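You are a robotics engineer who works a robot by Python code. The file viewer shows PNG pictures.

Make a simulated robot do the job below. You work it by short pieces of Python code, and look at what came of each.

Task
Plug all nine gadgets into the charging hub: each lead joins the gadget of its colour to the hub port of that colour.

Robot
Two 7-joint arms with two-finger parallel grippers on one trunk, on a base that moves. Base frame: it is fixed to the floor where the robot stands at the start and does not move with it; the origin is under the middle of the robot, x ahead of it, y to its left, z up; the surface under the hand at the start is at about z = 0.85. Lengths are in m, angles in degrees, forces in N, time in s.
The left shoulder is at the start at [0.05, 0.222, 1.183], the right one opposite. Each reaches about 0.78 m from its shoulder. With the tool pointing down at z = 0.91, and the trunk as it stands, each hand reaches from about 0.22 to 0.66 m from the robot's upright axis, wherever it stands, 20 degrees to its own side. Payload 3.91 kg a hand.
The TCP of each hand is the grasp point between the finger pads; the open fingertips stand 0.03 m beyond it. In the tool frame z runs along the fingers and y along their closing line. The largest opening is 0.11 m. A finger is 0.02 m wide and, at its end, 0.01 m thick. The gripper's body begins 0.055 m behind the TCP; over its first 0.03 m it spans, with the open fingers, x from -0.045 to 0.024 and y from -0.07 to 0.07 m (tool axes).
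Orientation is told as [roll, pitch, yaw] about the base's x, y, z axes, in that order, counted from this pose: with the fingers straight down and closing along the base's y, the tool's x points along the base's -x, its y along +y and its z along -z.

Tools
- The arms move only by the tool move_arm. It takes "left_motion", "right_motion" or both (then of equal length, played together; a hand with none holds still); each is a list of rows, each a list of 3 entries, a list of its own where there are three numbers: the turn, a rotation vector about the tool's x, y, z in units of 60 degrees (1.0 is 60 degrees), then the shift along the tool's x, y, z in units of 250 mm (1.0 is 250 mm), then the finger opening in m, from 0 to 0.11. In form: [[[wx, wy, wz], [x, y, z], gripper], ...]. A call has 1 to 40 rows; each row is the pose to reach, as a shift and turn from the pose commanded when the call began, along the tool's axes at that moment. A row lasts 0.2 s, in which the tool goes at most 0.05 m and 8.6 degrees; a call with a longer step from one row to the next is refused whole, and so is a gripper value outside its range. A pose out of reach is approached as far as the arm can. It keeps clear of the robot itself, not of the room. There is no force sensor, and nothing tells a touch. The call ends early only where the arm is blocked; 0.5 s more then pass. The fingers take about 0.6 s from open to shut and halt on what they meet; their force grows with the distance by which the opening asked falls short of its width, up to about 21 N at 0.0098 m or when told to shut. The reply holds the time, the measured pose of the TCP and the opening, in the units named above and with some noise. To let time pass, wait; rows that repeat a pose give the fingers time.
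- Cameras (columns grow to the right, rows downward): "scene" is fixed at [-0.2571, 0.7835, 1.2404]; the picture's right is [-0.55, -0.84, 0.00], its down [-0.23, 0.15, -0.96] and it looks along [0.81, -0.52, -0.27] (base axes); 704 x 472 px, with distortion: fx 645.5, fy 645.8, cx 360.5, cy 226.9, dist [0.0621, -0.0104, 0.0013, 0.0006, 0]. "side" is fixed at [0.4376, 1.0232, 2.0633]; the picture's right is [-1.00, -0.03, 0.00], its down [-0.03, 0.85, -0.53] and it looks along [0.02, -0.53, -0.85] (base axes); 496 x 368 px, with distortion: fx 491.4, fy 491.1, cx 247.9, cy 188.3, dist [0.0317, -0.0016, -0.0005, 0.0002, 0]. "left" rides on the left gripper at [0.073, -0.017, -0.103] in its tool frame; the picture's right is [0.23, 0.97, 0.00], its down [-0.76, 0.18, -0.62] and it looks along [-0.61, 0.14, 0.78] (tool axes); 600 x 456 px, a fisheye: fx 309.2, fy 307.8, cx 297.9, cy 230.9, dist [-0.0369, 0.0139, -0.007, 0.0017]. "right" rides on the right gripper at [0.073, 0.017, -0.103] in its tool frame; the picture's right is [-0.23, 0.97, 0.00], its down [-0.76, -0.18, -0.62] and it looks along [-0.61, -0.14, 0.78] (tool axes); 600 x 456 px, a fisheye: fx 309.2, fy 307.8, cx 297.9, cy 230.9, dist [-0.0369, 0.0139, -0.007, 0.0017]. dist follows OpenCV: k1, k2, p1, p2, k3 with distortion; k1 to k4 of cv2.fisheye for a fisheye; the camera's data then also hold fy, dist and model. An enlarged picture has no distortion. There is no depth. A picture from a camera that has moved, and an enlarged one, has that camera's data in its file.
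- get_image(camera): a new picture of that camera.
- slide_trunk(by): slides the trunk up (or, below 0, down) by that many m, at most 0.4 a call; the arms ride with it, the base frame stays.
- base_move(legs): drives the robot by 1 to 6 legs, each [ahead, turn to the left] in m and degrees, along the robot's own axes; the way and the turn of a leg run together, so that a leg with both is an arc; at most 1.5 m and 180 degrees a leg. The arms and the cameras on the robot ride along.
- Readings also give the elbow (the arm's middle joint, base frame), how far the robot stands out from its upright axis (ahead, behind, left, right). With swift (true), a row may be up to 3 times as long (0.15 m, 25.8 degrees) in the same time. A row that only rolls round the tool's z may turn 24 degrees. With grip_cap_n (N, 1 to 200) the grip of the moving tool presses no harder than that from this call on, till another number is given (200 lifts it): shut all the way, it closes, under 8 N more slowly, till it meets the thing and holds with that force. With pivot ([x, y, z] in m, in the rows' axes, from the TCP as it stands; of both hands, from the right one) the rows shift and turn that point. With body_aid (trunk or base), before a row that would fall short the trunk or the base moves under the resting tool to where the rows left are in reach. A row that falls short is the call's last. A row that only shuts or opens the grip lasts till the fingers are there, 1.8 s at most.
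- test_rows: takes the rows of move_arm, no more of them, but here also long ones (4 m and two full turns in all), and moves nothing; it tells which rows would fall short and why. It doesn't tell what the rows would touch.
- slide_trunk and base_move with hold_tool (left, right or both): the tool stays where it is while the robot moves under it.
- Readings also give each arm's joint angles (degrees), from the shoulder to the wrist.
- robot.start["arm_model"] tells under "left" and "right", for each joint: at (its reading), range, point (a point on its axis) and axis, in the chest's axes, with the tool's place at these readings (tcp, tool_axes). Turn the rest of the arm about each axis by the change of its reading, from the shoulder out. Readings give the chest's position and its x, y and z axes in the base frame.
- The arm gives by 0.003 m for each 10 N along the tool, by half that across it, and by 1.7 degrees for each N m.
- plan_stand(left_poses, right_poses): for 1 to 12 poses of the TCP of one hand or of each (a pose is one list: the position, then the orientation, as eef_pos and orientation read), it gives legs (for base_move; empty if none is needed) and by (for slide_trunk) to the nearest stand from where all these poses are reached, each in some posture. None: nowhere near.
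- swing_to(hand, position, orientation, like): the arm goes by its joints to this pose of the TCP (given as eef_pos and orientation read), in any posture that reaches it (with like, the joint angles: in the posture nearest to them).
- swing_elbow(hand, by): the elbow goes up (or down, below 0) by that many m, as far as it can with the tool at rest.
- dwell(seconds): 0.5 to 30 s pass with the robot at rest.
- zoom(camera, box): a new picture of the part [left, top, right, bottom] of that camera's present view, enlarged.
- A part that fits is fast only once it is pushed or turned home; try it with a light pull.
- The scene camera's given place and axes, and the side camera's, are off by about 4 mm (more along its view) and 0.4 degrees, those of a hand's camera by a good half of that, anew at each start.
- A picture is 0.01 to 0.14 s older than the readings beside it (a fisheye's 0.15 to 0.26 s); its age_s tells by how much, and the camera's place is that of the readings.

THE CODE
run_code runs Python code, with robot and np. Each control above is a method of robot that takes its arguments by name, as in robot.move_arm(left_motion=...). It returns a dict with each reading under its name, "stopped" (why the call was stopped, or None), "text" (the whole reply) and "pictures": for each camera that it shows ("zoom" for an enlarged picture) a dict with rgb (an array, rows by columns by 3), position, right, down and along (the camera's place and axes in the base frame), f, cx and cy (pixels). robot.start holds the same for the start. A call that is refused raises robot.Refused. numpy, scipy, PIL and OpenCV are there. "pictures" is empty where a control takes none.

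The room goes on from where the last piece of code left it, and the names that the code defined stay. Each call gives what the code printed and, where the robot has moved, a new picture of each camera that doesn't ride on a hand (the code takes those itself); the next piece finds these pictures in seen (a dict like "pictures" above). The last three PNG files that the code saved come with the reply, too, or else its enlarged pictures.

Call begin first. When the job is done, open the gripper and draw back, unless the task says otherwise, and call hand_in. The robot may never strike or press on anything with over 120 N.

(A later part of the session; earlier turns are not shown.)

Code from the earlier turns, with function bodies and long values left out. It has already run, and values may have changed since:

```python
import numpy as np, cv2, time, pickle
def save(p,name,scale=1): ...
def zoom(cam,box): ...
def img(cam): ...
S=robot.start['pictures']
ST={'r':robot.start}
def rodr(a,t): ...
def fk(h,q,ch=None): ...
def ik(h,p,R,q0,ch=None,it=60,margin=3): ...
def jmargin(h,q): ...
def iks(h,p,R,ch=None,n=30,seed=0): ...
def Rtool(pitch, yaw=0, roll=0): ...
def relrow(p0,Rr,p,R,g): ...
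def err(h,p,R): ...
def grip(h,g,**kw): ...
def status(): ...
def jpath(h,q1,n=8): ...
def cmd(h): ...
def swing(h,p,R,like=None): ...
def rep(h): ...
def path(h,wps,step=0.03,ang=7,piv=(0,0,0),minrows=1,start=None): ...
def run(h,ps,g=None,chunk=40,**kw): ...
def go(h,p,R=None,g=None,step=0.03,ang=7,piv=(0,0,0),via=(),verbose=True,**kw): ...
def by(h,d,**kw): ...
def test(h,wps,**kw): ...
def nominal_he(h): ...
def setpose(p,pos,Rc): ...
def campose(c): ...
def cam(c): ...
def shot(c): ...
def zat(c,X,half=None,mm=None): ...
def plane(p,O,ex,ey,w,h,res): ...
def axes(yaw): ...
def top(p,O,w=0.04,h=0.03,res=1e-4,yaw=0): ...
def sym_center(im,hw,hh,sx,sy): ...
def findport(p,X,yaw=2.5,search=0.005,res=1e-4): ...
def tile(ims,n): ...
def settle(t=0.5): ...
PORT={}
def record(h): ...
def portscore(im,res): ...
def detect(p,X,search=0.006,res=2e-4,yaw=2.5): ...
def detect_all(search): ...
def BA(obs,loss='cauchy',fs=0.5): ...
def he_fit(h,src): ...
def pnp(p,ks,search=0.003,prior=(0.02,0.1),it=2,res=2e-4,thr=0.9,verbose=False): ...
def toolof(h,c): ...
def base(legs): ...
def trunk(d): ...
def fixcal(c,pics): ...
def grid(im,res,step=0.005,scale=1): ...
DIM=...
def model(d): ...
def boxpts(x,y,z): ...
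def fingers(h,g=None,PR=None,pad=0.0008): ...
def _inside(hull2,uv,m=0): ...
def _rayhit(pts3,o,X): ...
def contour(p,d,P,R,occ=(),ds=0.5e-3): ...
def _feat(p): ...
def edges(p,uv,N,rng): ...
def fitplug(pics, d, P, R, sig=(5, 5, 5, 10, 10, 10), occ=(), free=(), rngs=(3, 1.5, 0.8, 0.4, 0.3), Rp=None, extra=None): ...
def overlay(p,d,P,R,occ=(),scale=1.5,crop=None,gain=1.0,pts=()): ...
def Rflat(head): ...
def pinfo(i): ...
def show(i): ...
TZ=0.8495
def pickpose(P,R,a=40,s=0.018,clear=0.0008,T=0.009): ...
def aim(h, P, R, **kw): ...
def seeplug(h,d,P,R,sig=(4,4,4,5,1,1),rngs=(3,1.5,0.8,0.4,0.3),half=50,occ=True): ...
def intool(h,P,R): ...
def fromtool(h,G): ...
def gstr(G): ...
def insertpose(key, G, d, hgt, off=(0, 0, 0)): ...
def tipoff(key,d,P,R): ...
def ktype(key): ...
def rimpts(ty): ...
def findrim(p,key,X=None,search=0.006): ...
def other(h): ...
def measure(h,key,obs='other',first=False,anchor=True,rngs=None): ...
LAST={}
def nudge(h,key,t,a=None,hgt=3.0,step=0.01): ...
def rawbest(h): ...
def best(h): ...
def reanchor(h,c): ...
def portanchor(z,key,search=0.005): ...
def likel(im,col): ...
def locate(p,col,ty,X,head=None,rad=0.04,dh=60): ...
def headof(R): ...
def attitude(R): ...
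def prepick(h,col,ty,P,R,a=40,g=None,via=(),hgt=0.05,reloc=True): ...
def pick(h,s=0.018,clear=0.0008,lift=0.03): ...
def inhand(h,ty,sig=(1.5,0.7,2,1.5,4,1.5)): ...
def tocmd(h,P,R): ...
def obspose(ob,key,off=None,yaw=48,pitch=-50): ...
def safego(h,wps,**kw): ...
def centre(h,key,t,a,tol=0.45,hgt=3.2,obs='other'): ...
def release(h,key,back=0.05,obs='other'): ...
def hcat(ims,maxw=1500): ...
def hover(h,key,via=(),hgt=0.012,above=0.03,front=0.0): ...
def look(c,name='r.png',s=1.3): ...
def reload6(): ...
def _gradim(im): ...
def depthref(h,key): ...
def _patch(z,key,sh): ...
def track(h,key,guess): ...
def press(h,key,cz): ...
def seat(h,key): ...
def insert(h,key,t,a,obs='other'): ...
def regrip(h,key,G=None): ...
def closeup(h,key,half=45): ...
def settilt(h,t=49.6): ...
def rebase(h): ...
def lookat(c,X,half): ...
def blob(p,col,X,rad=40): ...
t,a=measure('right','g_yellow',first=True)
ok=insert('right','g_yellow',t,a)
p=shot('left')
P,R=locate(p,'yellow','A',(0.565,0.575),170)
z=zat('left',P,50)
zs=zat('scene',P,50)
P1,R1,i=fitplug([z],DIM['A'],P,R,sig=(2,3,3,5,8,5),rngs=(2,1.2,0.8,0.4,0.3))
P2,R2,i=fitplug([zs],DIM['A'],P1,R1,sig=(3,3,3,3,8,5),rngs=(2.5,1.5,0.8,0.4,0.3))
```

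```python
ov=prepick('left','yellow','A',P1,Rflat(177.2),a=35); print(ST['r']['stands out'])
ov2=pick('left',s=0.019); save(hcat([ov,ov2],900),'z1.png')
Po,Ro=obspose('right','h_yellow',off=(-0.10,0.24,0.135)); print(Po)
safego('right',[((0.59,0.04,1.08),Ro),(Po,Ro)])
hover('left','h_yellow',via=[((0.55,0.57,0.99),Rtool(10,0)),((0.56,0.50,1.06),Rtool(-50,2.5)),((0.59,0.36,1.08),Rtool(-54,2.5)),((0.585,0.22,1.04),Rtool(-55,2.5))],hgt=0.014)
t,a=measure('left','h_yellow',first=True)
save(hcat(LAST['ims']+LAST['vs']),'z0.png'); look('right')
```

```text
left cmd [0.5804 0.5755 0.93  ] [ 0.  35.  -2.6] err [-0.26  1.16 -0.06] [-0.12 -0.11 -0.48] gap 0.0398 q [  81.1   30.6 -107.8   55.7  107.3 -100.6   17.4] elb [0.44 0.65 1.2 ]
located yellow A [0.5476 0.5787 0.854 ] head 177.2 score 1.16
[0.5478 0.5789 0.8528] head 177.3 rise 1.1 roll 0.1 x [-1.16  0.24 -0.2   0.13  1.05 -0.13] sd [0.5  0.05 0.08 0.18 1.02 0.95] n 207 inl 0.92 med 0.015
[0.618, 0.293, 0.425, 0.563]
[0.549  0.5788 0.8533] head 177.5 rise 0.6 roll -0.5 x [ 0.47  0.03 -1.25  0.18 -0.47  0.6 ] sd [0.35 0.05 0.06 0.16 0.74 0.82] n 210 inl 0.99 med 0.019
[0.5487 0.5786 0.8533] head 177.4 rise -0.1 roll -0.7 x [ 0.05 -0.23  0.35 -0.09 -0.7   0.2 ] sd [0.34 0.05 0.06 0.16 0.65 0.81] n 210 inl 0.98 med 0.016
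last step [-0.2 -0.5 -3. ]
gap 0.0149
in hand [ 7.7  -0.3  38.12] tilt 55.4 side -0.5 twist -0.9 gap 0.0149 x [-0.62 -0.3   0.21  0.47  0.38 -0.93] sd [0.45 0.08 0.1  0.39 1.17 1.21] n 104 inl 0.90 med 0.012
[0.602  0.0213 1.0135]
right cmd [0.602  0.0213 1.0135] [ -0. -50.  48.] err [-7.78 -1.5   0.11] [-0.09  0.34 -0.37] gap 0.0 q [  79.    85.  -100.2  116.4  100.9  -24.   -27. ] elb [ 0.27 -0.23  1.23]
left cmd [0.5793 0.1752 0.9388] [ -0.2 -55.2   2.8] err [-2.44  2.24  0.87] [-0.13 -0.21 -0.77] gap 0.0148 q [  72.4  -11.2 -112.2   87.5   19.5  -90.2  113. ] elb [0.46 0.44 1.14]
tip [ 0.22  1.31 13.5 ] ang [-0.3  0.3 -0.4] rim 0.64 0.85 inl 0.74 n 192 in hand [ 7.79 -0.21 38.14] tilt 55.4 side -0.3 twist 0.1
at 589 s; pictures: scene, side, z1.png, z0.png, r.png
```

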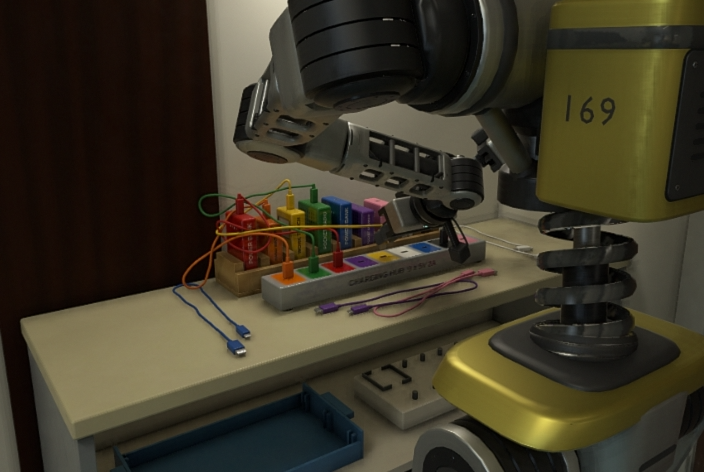

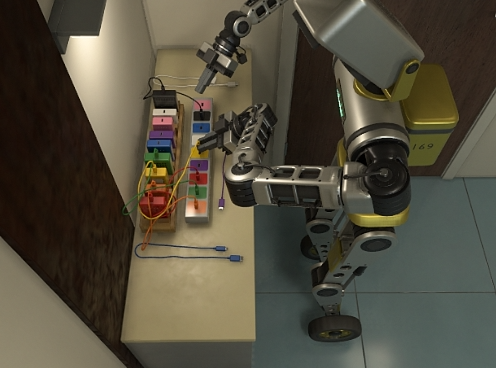

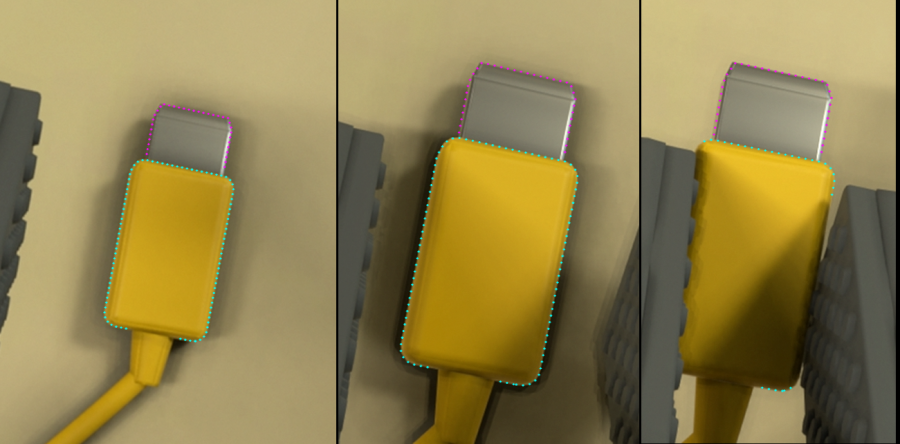

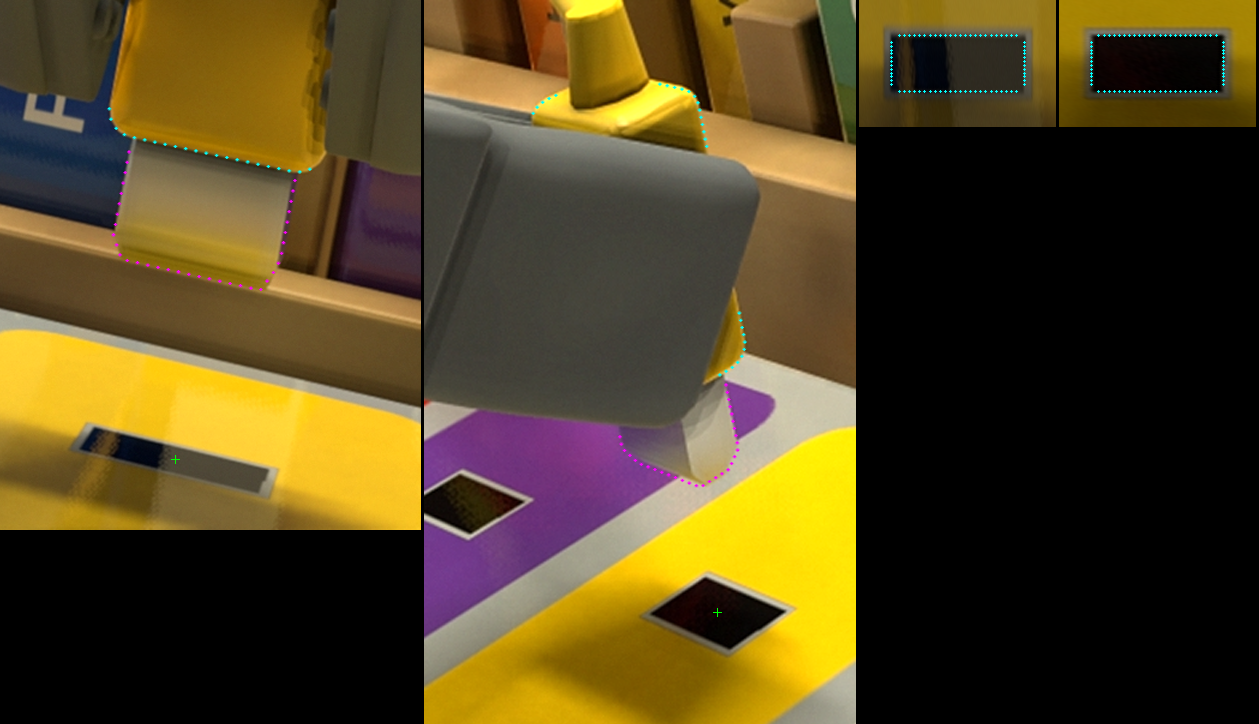

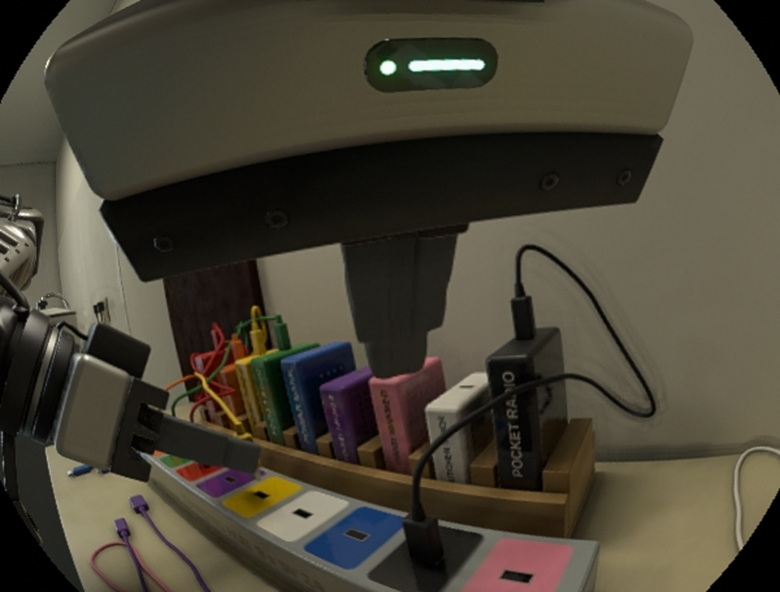

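```python
save(hcat([zoom('side',[115,140,225,250])['rgb'],zoom('scene',[170,165,400,300])['rgb']*1.4]).clip(0,255),'z1.png')
a0=S['side']['rgb'][150:245,125:200]; a1=img('side')['rgb'][150:245,125:200]; b0=S['scene']['rgb'][190:310,200:350]; b1=img('scene')['rgb'][190:310,200:350]
save(hcat([cv2.resize(x,None,fx=s,fy=s,interpolation=cv2.INTER_CUBIC) for x,s in((a0,4),(a1,4),(b0,3),(b1,3))]),'z2.png')
```

```text
at 589 s; pictures: z1.png, z2.png
```

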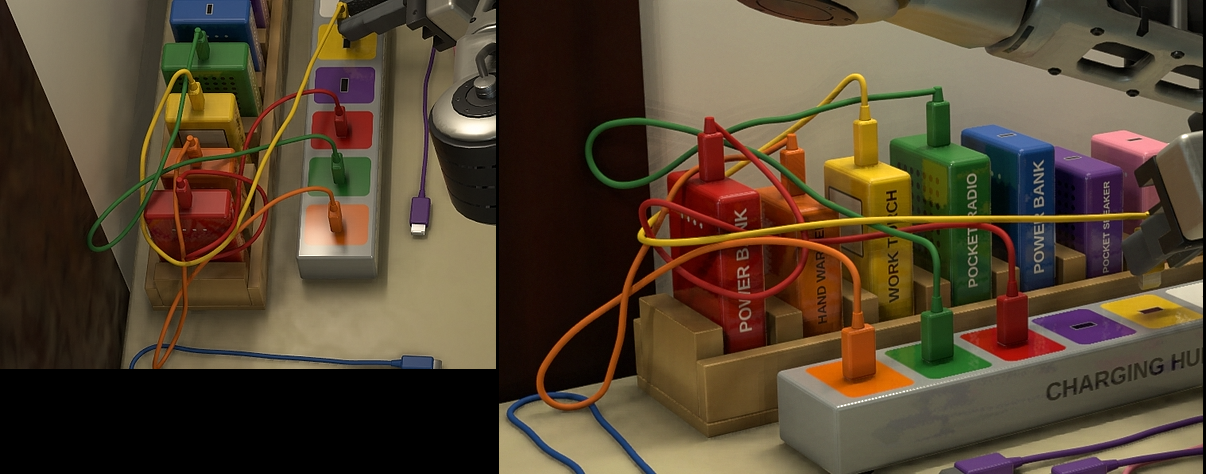

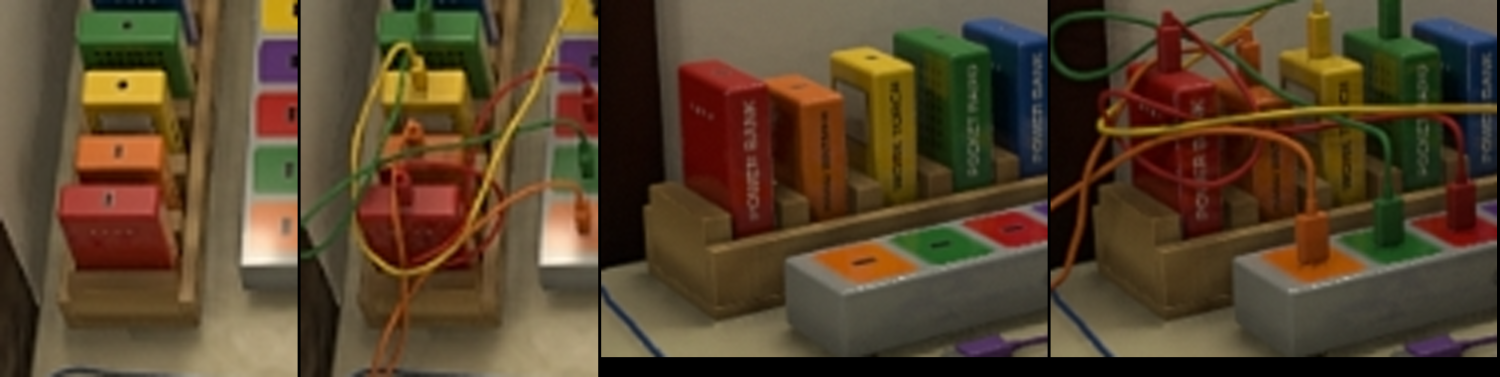

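```python
ok=insert('left','h_yellow',t,a); print(ok)
if ok: save(release('left','h_yellow'),'z2.png',0.7)
```

```text
tip [-1.37 -0.45  3.55] ang [-0.1  0.3 -0.3] rim 0.55 0.64 inl 0.81 n 189 in hand [ 7.77 -0.24 38.14] tilt 55.7 side -0.4 twist 0.4
tip [ 0.09 -0.15  2.53] ang [-0.2  0.4 -0.2] rim 0.50 0.60 inl 0.81 n 188 in hand [ 7.78 -0.23 38.11] tilt 55.7 side -0.4 twist 0.3
   cz -3.5 tip -1.75 shoulder 7.25 lag 1.8 (read 0.6) dy -0.0 ncc 0.83 slip -0.06
   cz -7.5 tip -3.75 shoulder 5.25 lag 3.8 (read 2.6) dy -0.0 ncc 0.73 slip -0.08
   cz -11.5 tip -5.50 shoulder 3.50 lag 6.0 (read 5.1) dy -0.0 ncc 0.67 slip -0.12
   cz -13.5 tip -8.75 shoulder 0.25 lag 4.8 (read 3.8) dy -0.0 ncc 0.53 slip -0.01
   cz -15.3 tip -9.55 shoulder -0.55 lag 5.8 (read 5.0) dy 0.2 ncc 0.51 slip 0.46
   cz -16.6 tip -9.70 shoulder -0.70 lag 6.9 (read 6.2) dy 0.2 ncc 0.52 slip 0.44
True
at 602 s; pictures: scene, side, z0.png, z1.png, z2.png
```

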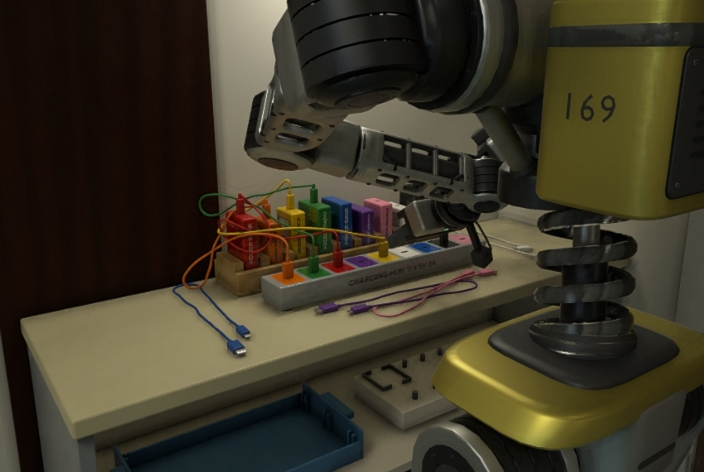

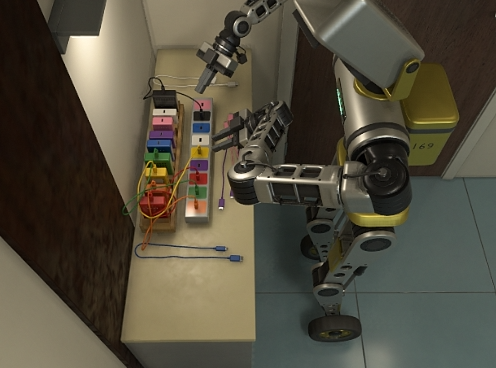

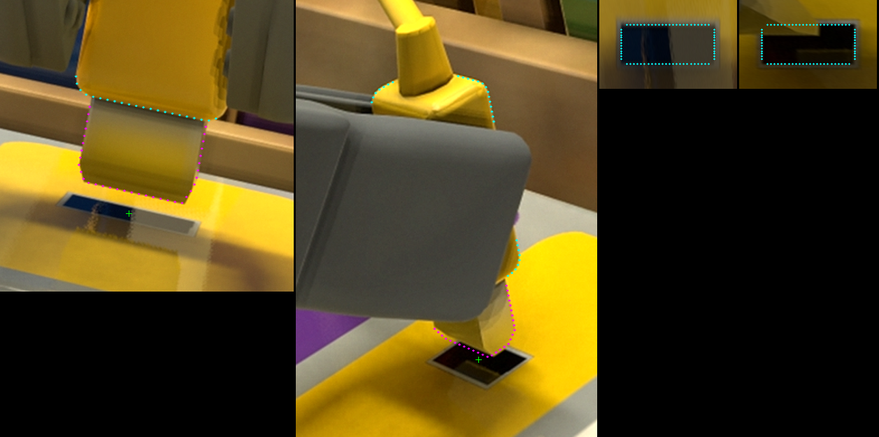

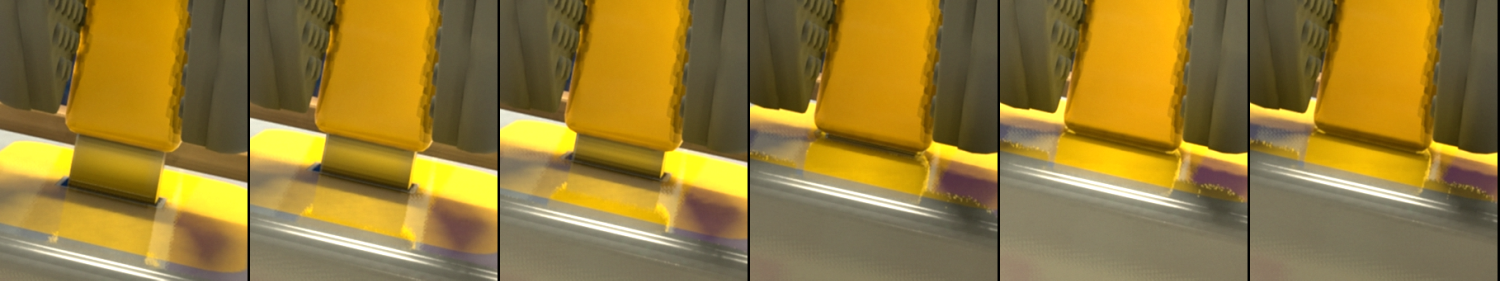

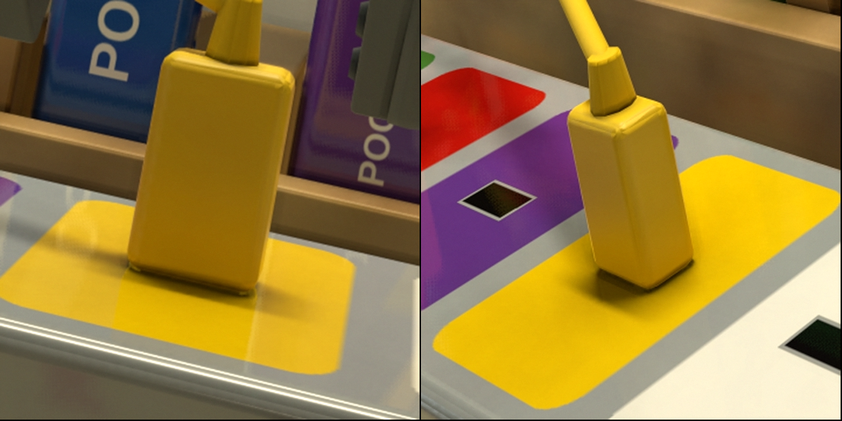

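```python
import inspect,glob
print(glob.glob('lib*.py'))
status()
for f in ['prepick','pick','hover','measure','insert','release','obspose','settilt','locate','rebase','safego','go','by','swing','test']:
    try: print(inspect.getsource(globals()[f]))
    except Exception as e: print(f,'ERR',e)
```

```text
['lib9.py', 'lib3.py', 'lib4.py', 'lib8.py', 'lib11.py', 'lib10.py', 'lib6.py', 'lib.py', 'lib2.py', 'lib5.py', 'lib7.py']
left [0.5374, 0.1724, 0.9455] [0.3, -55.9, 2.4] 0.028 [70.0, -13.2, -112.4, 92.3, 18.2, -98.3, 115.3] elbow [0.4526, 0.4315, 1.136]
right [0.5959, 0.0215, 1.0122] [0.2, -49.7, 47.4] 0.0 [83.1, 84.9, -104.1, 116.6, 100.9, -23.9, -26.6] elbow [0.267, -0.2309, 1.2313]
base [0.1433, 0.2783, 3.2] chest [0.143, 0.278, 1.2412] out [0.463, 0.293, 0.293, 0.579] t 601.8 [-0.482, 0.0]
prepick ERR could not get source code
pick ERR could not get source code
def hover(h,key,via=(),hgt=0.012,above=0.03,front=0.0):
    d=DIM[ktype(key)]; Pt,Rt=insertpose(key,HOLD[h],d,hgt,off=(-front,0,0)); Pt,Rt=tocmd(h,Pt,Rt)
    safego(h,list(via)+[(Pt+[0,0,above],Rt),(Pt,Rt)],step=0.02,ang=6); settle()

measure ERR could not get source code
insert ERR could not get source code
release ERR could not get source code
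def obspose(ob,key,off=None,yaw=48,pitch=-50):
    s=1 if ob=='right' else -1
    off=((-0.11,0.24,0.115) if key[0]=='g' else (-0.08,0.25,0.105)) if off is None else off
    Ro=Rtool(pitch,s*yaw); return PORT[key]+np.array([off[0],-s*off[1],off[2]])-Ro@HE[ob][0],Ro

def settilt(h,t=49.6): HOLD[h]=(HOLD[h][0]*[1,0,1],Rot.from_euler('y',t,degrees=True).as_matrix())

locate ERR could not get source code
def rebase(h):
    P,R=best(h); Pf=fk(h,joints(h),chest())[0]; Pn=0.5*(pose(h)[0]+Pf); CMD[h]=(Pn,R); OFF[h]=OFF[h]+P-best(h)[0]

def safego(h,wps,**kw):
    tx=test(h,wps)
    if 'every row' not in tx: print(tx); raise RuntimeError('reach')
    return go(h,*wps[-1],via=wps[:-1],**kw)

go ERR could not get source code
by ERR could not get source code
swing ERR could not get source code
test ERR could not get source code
at 602 s; pictures: none, as the robot has not moved
```

```python
by('left',(-0.01,0,0.09)); settle()
zs=zat('side',(0.6,0.1,0.86),150)
im=top(zs,(0.60,0.13,TZ+0.004),0.95,0.40,6e-4)
save(im,'top.png'); 
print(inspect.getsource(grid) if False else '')
save(shot('left')['rgb'][::-1,::-1],'l.png',1.5); save(shot('right')['rgb'][::-1,::-1],'r.png',1.5)
```

```text
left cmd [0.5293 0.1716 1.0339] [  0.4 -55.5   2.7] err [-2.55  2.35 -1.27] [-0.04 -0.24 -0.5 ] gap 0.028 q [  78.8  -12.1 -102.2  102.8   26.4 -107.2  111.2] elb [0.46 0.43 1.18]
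at 604 s; pictures: scene, side, top.png, l.png, r.png
```

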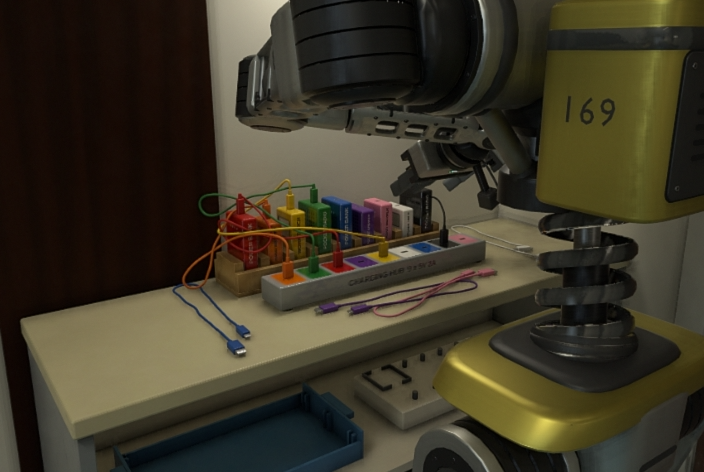

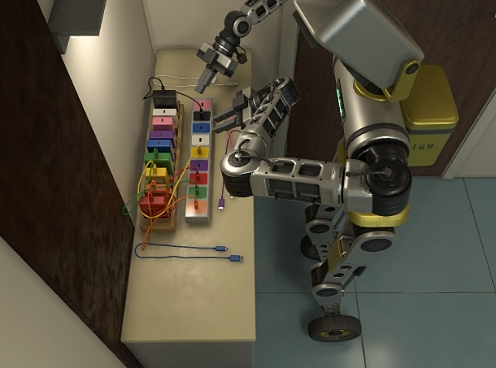

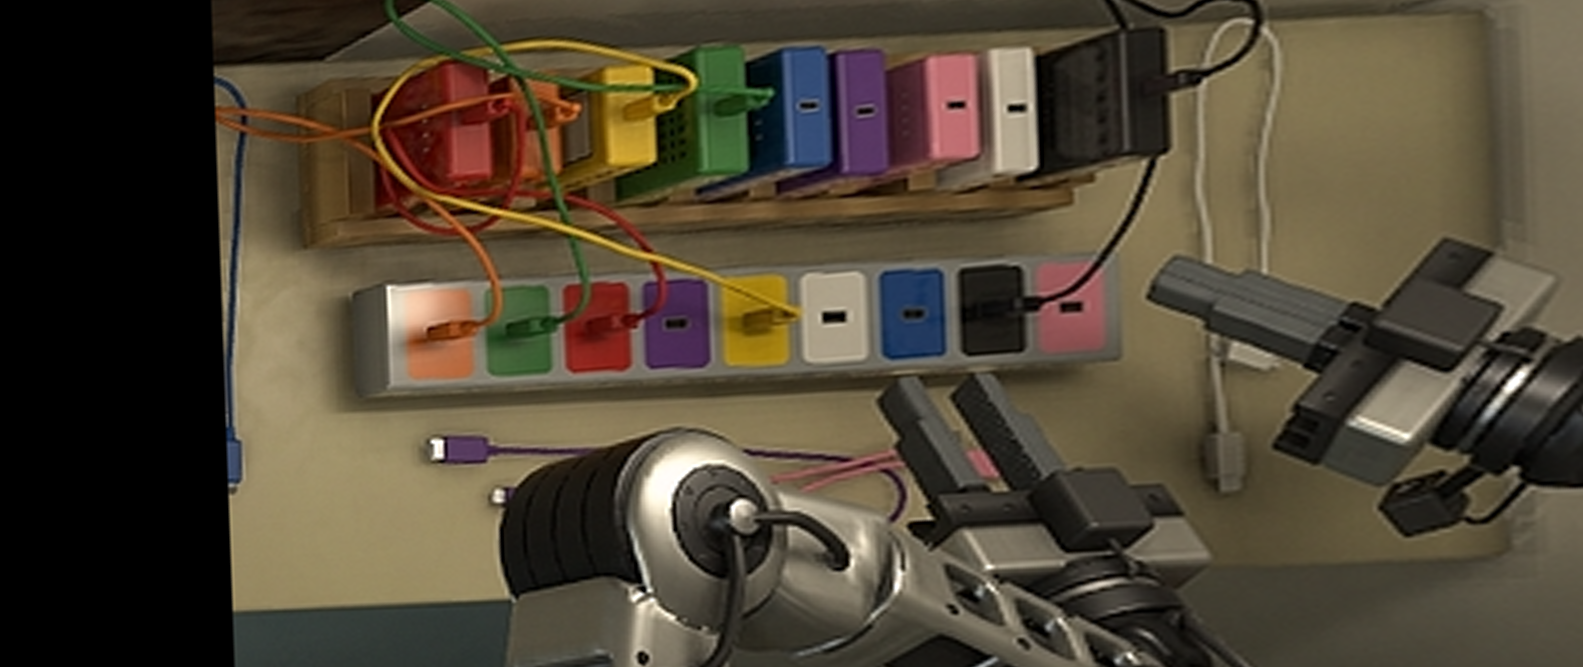

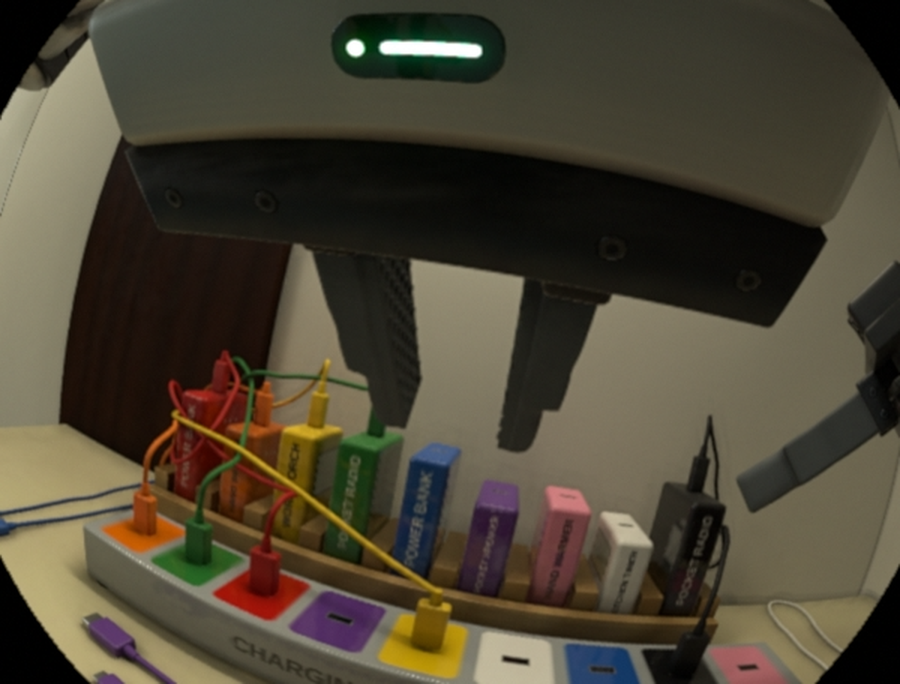

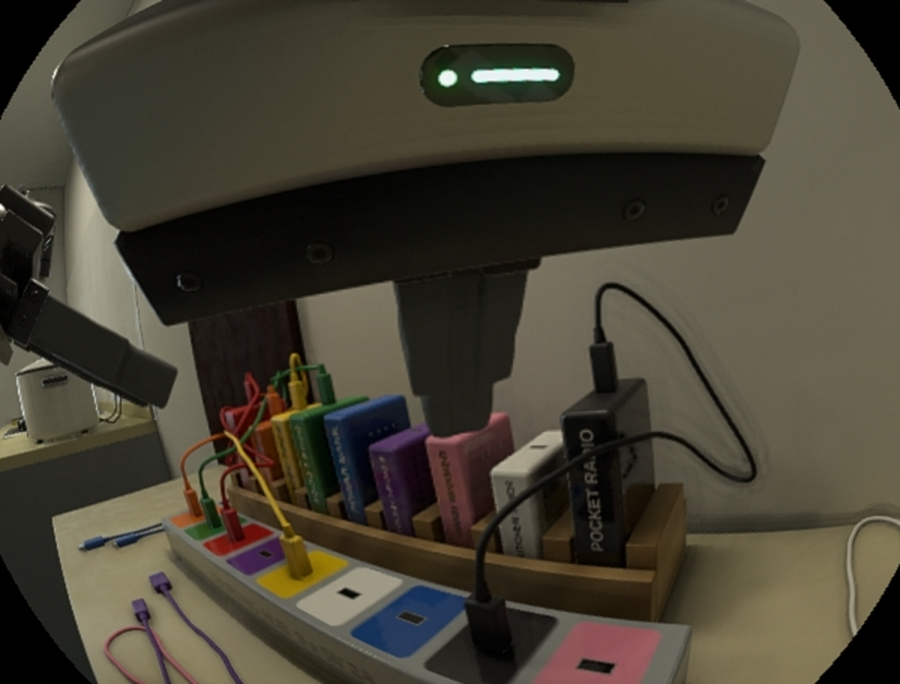

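```python
Po,Ro=obspose('left','h_white',off=(-0.10,0.24,0.135)); print(Po, Po+0.03*Ro[:,2])
safego('left',[(cmd('left')[0]+[0,0.03,0.02],cmd('left')[1]),(Po,Ro)],g=0.0)
rebase('right')
print(test('right',[(np.array([0.57,-0.06,1.02]),Rtool(-20,20)),(np.array([0.54,-0.13,0.97]),Rtool(15,0)),(np.array([0.54,-0.138,0.93]),Rtool(40,0))]))
status()
```

```text
[0.5988 0.289  1.0156] [0.6142 0.2719 0.9963]
left cmd [0.5988 0.289  1.0156] [  0. -50. -48.] err [-0.85  1.09  1.54] [ 0.16 -0.03 -0.35] gap 0.0001 q [  94.2   31.1 -115.4  114.3   33.5  -32.3   67. ] elb [0.44 0.66 1.25]
every row is in reach
left [0.598, 0.2901, 1.0171] [0.2, -49.9, -48.5] 0.0001 [94.2, 31.1, -115.4, 114.3, 33.5, -32.3, 67.0] elbow [0.4368, 0.6551, 1.2509]
right [0.5958, 0.0213, 1.0121] [0.2, -49.6, 47.4] 0.0 [83.1, 85.0, -104.1, 116.6, 100.9, -23.9, -26.5] elbow [0.2689, -0.2336, 1.2302]
base [0.1433, 0.2783, 3.2] chest [0.1441, 0.277, 1.2411] out [0.481, 0.293, 0.428, 0.579] t 606.0 [-0.482, 0.0]
at 606 s; pictures: scene, side
```

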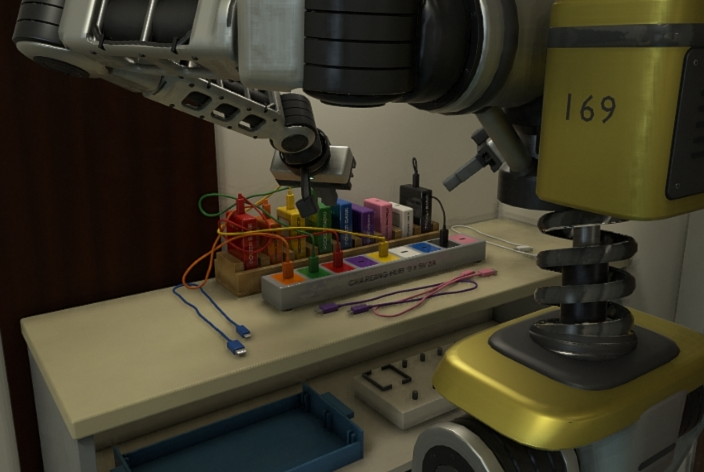

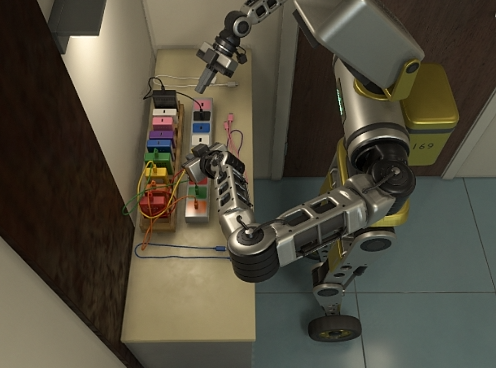

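```python
safego('right',[(np.array([0.57,-0.06,1.02]),Rtool(-20,20)),(np.array([0.54,-0.13,0.99]),Rtool(15,0)),(np.array([0.54,-0.138,0.95]),Rtool(40,0))],g=0.04); settle()
p=shot('right'); save(p['rgb'][::-1,::-1],'r.png',1.5)
z=zat('right',(0.56,-0.14,TZ),110); save(top(z,(0.56,-0.14,TZ+0.005),0.14,0.14,2e-4),'top.png')
P,R=locate(z,'white','A',(0.53,-0.138),180)
```

```text
right cmd [ 0.54  -0.138  0.95 ] [ 0. 40.  0.] err [-2.1  1.3  4.2] [ 0.08  0.5  -0.66] gap 0.04 q [  80.3   56.5 -104.5   64.4  102.8 -107.1   10.9] elb [ 0.4  -0.17  1.21]
located white A [ 0.5096 -0.1314  0.854 ] head 186 score 1.10
at 610 s; pictures: scene, side, r.png, top.png
```

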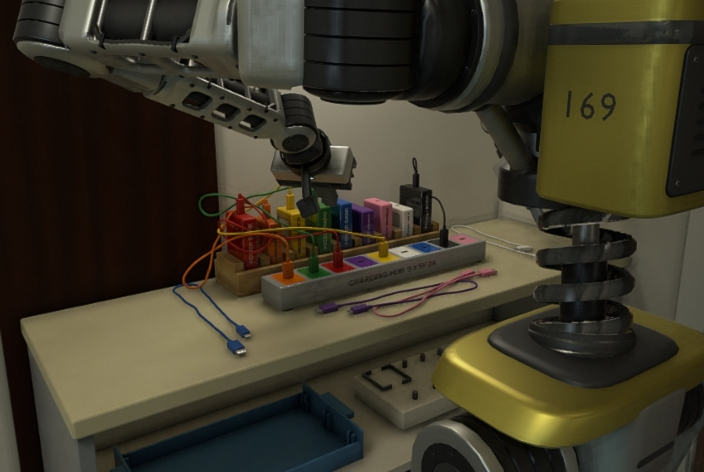

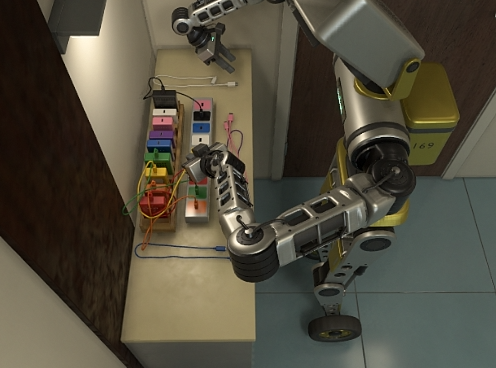

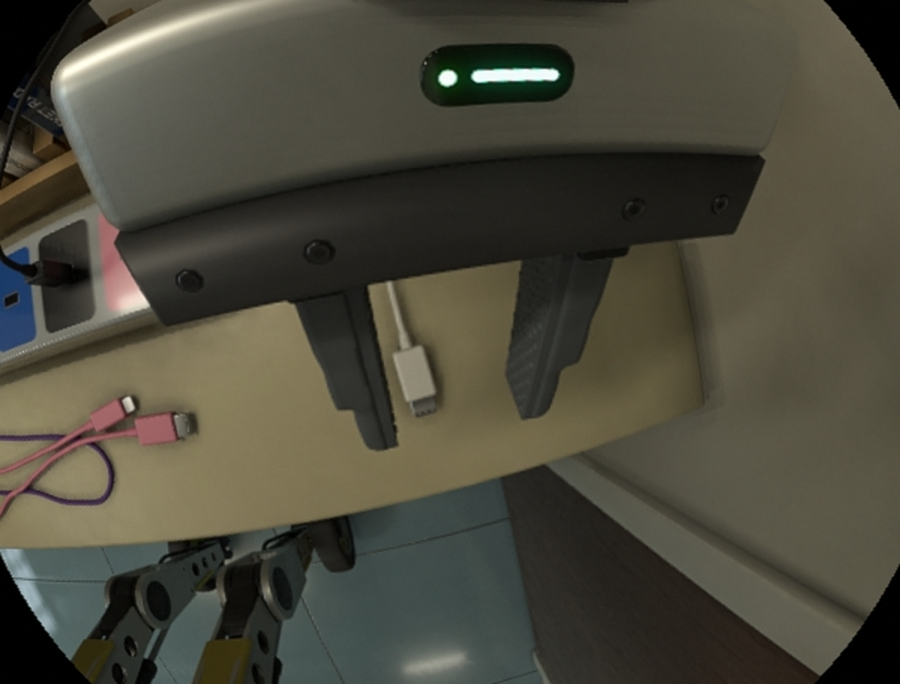

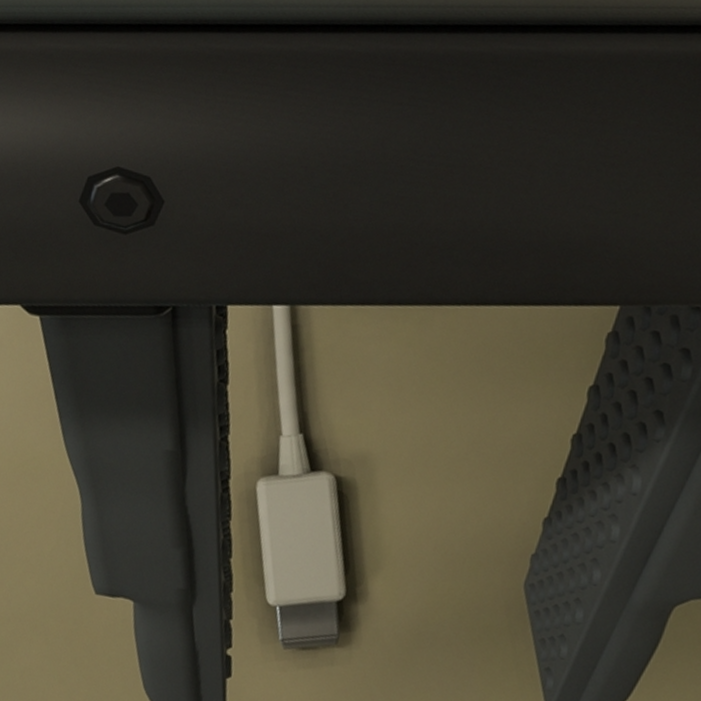

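```python
ov=prepick('right','white','A',P,R,a=40); save(ov,'z0.png')
ov=pick('right'); save(ov,'z1.png'); rep('right')
```

```text
right cmd [ 0.544  -0.1286  0.9288] [-0.2 40.1  6.1] err [-2.09  0.48  2.26] [ 0.12  0.69 -0.05] gap 0.04 q [  77.9   53.  -105.2   63.3   99.9 -105.1    6.9] elb [ 0.41 -0.15  1.2 ]
located white A [ 0.5101 -0.1314  0.854 ] head -174.00000000000003 score 1.13
[ 0.5096 -0.1317  0.8516] head -174.9 rise 0.7 roll 0.3 x [-2.4  -0.27  0.53 -0.91  0.73 -0.35] sd [0.63 0.07 0.11 0.19 1.17 0.98] n 207 inl 0.93 med 0.024
[ 0.5089 -0.1312  0.8513] head -175.0 rise 0.4 roll 0.7 x [-0.28  0.55  0.67 -0.06 -0.38 -0.36] sd [0.36 0.05 0.09 0.17 0.68 0.82] n 208 inl 0.94 med 0.015
[ 0.5095 -0.1306  0.851 ] head -174.9 rise -0.2 roll 0.8 x [-0.32  0.52 -0.67  0.13 -0.5  -0.13] sd [0.33 0.06 0.08 0.18 0.65 0.87] n 208 inl 0.94 med 0.015
last step [ 1.  -0.3 -4. ]
gap 0.015
in hand [ 5.38 -0.35 40.35] tilt 50.1 side 0.0 twist 0.6 gap 0.015 x [ 0.98 -0.35  1.13 -0.    0.39  0.6 ] sd [0.78 0.13 0.24 0.5  1.02 1.2 ] n 98 inl 0.89 med 0.013
right cmd [ 0.5433 -0.1273  0.9046] [ 0.2 40.   5.3] err [-1.75 -0.52  3.6 ] [-0.35  0.65 -0.19] gap 0.015 q [  76.6   51.5 -107.1   60.7  101.1 -102.2    6.5] elb [ 0.41 -0.15  1.19]
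at 617 s; pictures: scene, side, z0.png, z1.png
```

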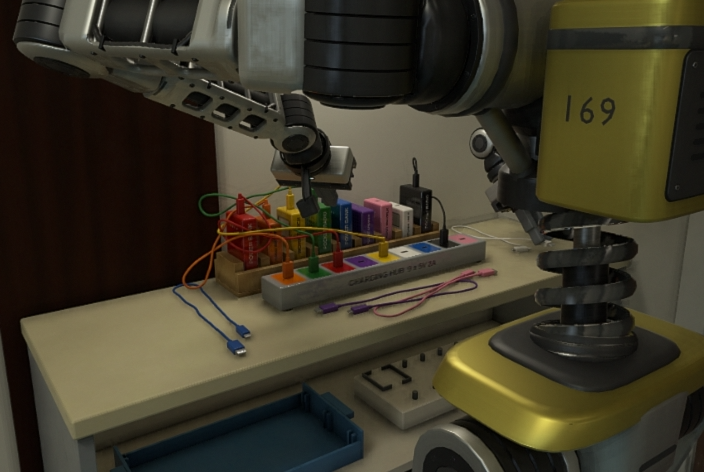

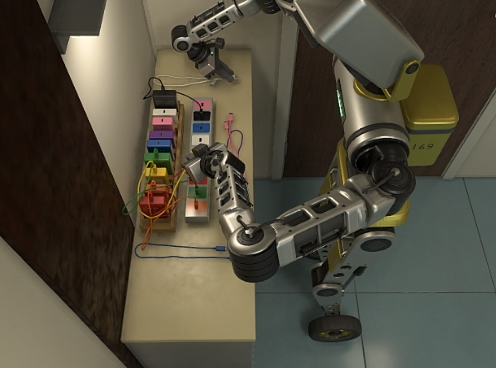

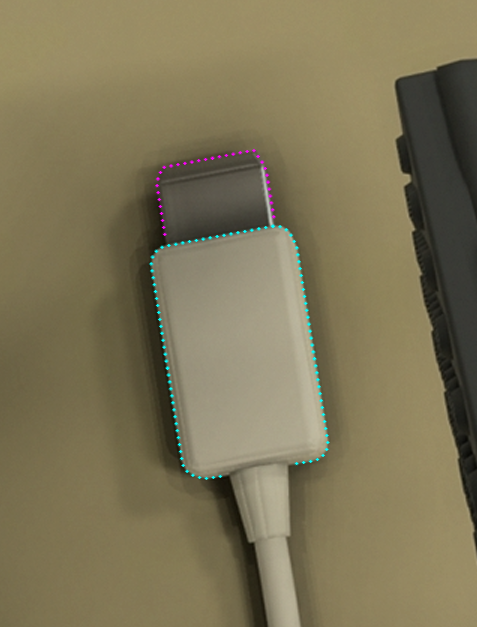

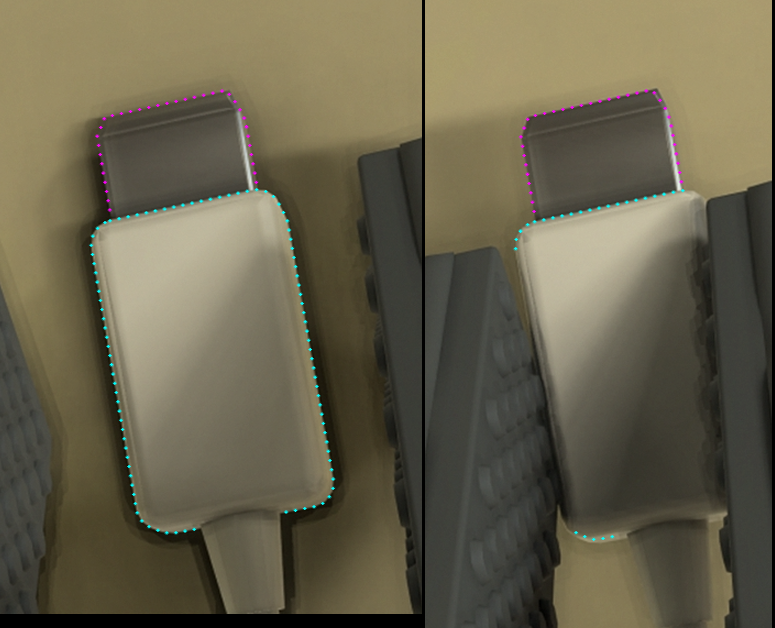

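```python
via=[(np.array([0.56,-0.12,0.99]),Rtool(15,3)),(np.array([0.60,-0.06,1.06]),Rtool(-20,3)),(np.array([0.60,0.05,1.07]),Rtool(-40,3))]
safego('right',via,step=0.025,ang=6); settle()
save(zat('side',(0.64,-0.03,0.92),70),'z0.png'); save(shot('left')['rgb'][::-1,::-1],'l.png',1.5)
```

```text
right cmd [0.6  0.05 1.07] [ -0. -40.   3.] err [2.8 1.5 1. ] [ 0.36  0.62 -0.18] gap 0.015 q [ 89.2  69.9 -94.7 131.5  49.3 -69.5  70.6] elb [ 0.34 -0.21  1.24]
at 621 s; pictures: scene, side, z0.png, l.png
```

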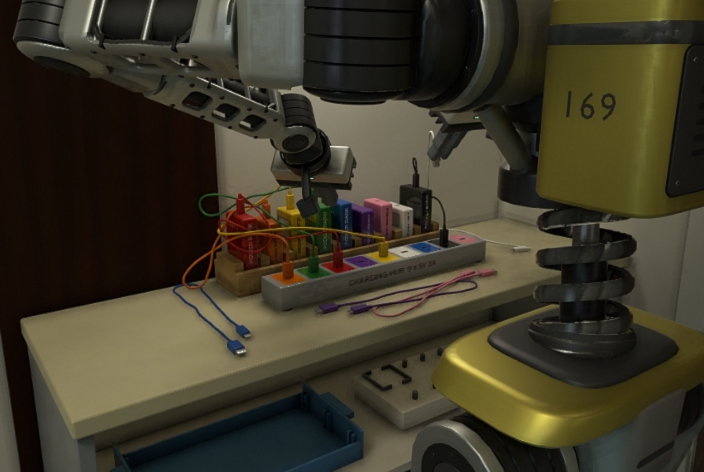

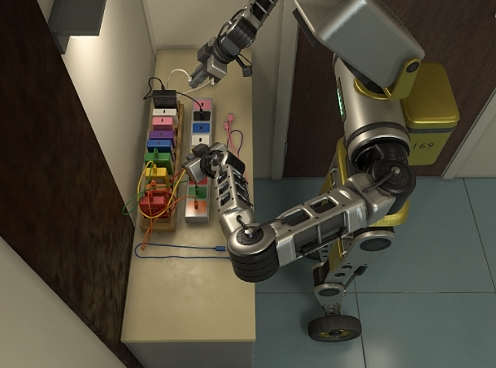

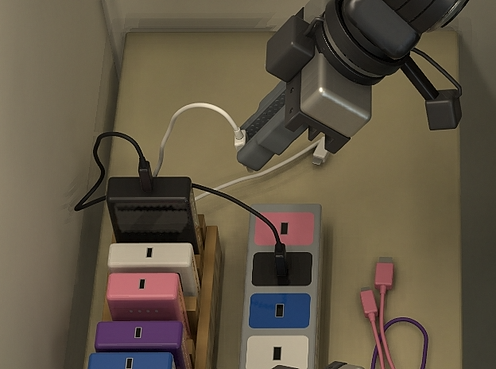

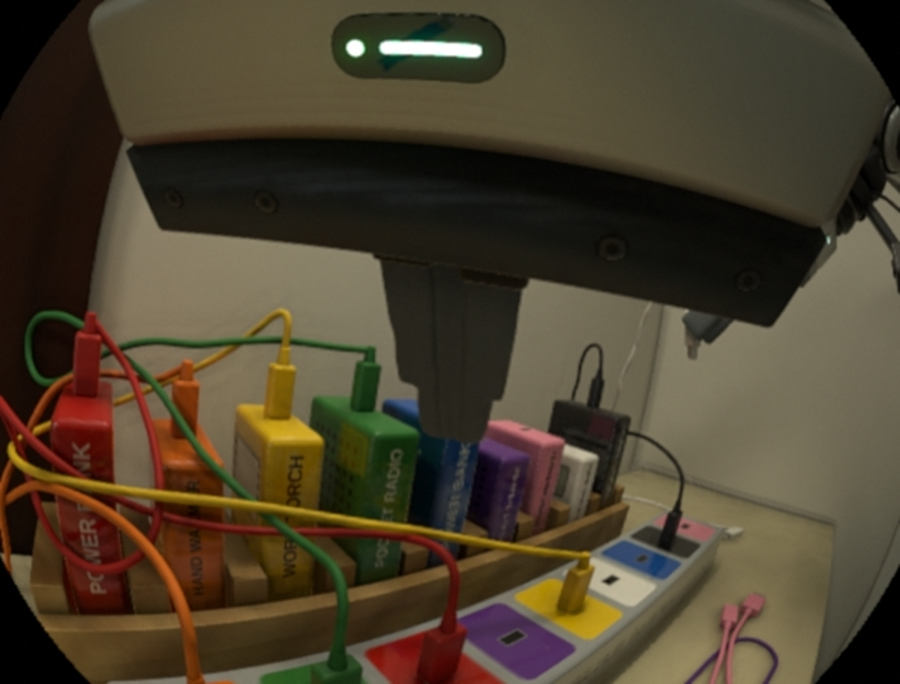

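```python
hover('right','h_white',via=[(np.array([0.59,0.12,1.04]),Rtool(-48,3))],hgt=0.014)
t,a=measure('right','h_white',first=True); save(hcat(LAST['ims']+LAST['vs']),'z0.png'); rep('right')
```

```text
right cmd [0.5813 0.1302 0.9406] [ -0.5 -50.1   3. ] err [1.5  0.64 4.3 ] [-0.25  0.52 -0.14] gap 0.0149 q [  70.3   49.7 -108.5  127.2    6.8  -75.8  100.2] elb [ 0.41 -0.14  1.16]
tip [ 2.35 -0.   16.32] ang [-0.8  0.2  0.2] rim 0.74 0.68 inl 0.76 n 206 in hand [ 5.49 -0.36 40.42] tilt 50.3 side -0.3 twist -0.1
right cmd [0.5813 0.1302 0.9406] [ -0.5 -50.1   3. ] err [1.5  0.54 4.5 ] [-0.32  0.62 -0.32] gap 0.0149 q [  70.4   49.8 -108.5  127.3    6.9  -75.8  100.2] elb [ 0.41 -0.14  1.17]
at 624 s; pictures: scene, side, z0.png
```

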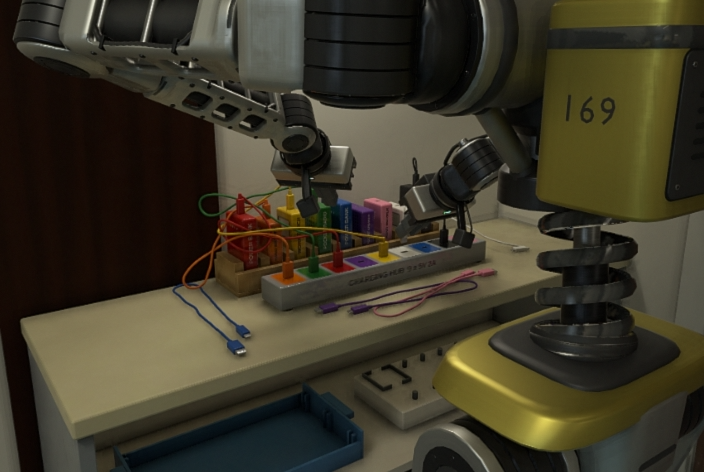

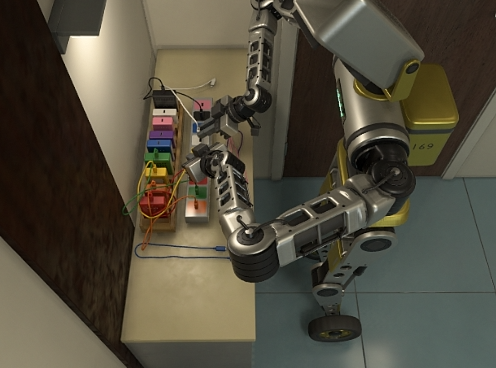

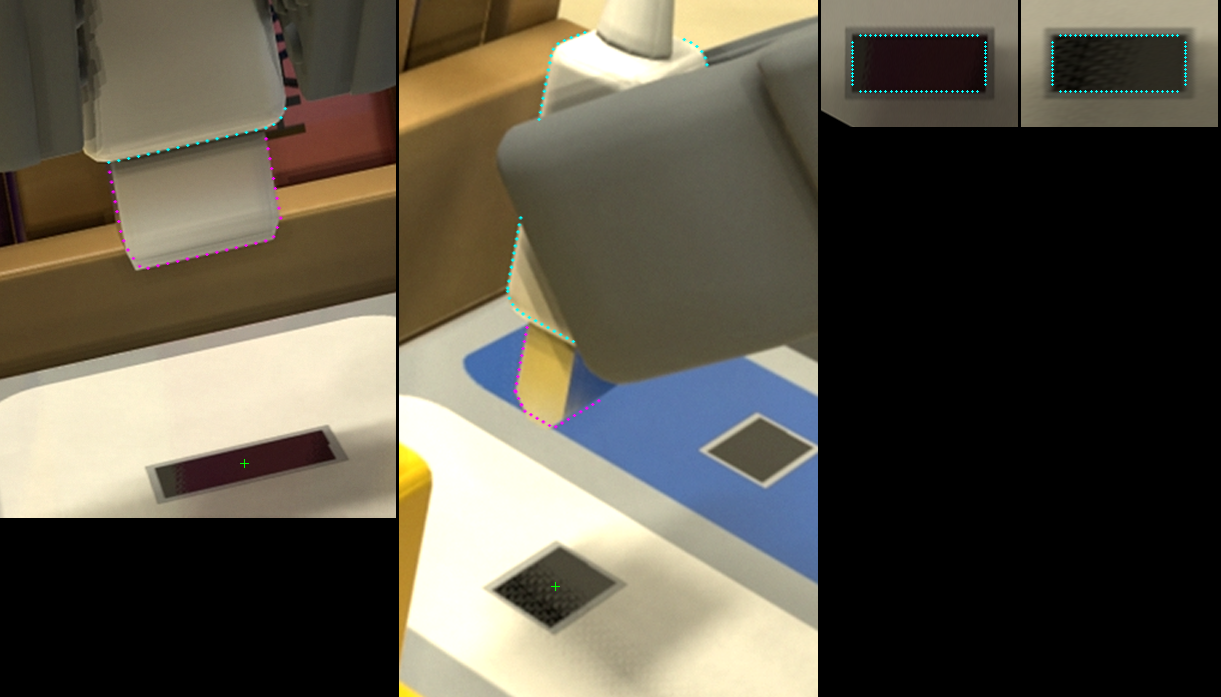

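```python
ok=insert('right','h_white',t,a); print(ok)
```

```text
tip [-0.25  0.44  1.51] ang [-0.1 -0.   0.2] rim 0.56 0.43 inl 0.80 n 208 in hand [ 5.55 -0.31 40.48] tilt 50.4 side -0.3 twist -0.2
   cz -3.5 tip -2.00 shoulder 7.00 lag 1.5 (read 1.6) dy -0.4 ncc 0.87 slip -0.21
   cz -7.5 tip -4.40 shoulder 4.60 lag 3.1 (read 2.8) dy -0.6 ncc 0.79 slip -0.26
   cz -11.5 tip -7.65 shoulder 1.35 lag 3.8 (read 2.8) dy -0.8 ncc 0.67 slip -0.20
   cz -13.5 tip -9.40 shoulder -0.40 lag 4.1 (read 4.3) dy -0.8 ncc 0.59 slip -0.26
   cz -15.3 tip -9.55 shoulder -0.55 lag 5.7 (read 5.9) dy -0.8 ncc 0.60 slip -0.22
True
at 630 s; pictures: scene, side, z0.png, z1.png
```

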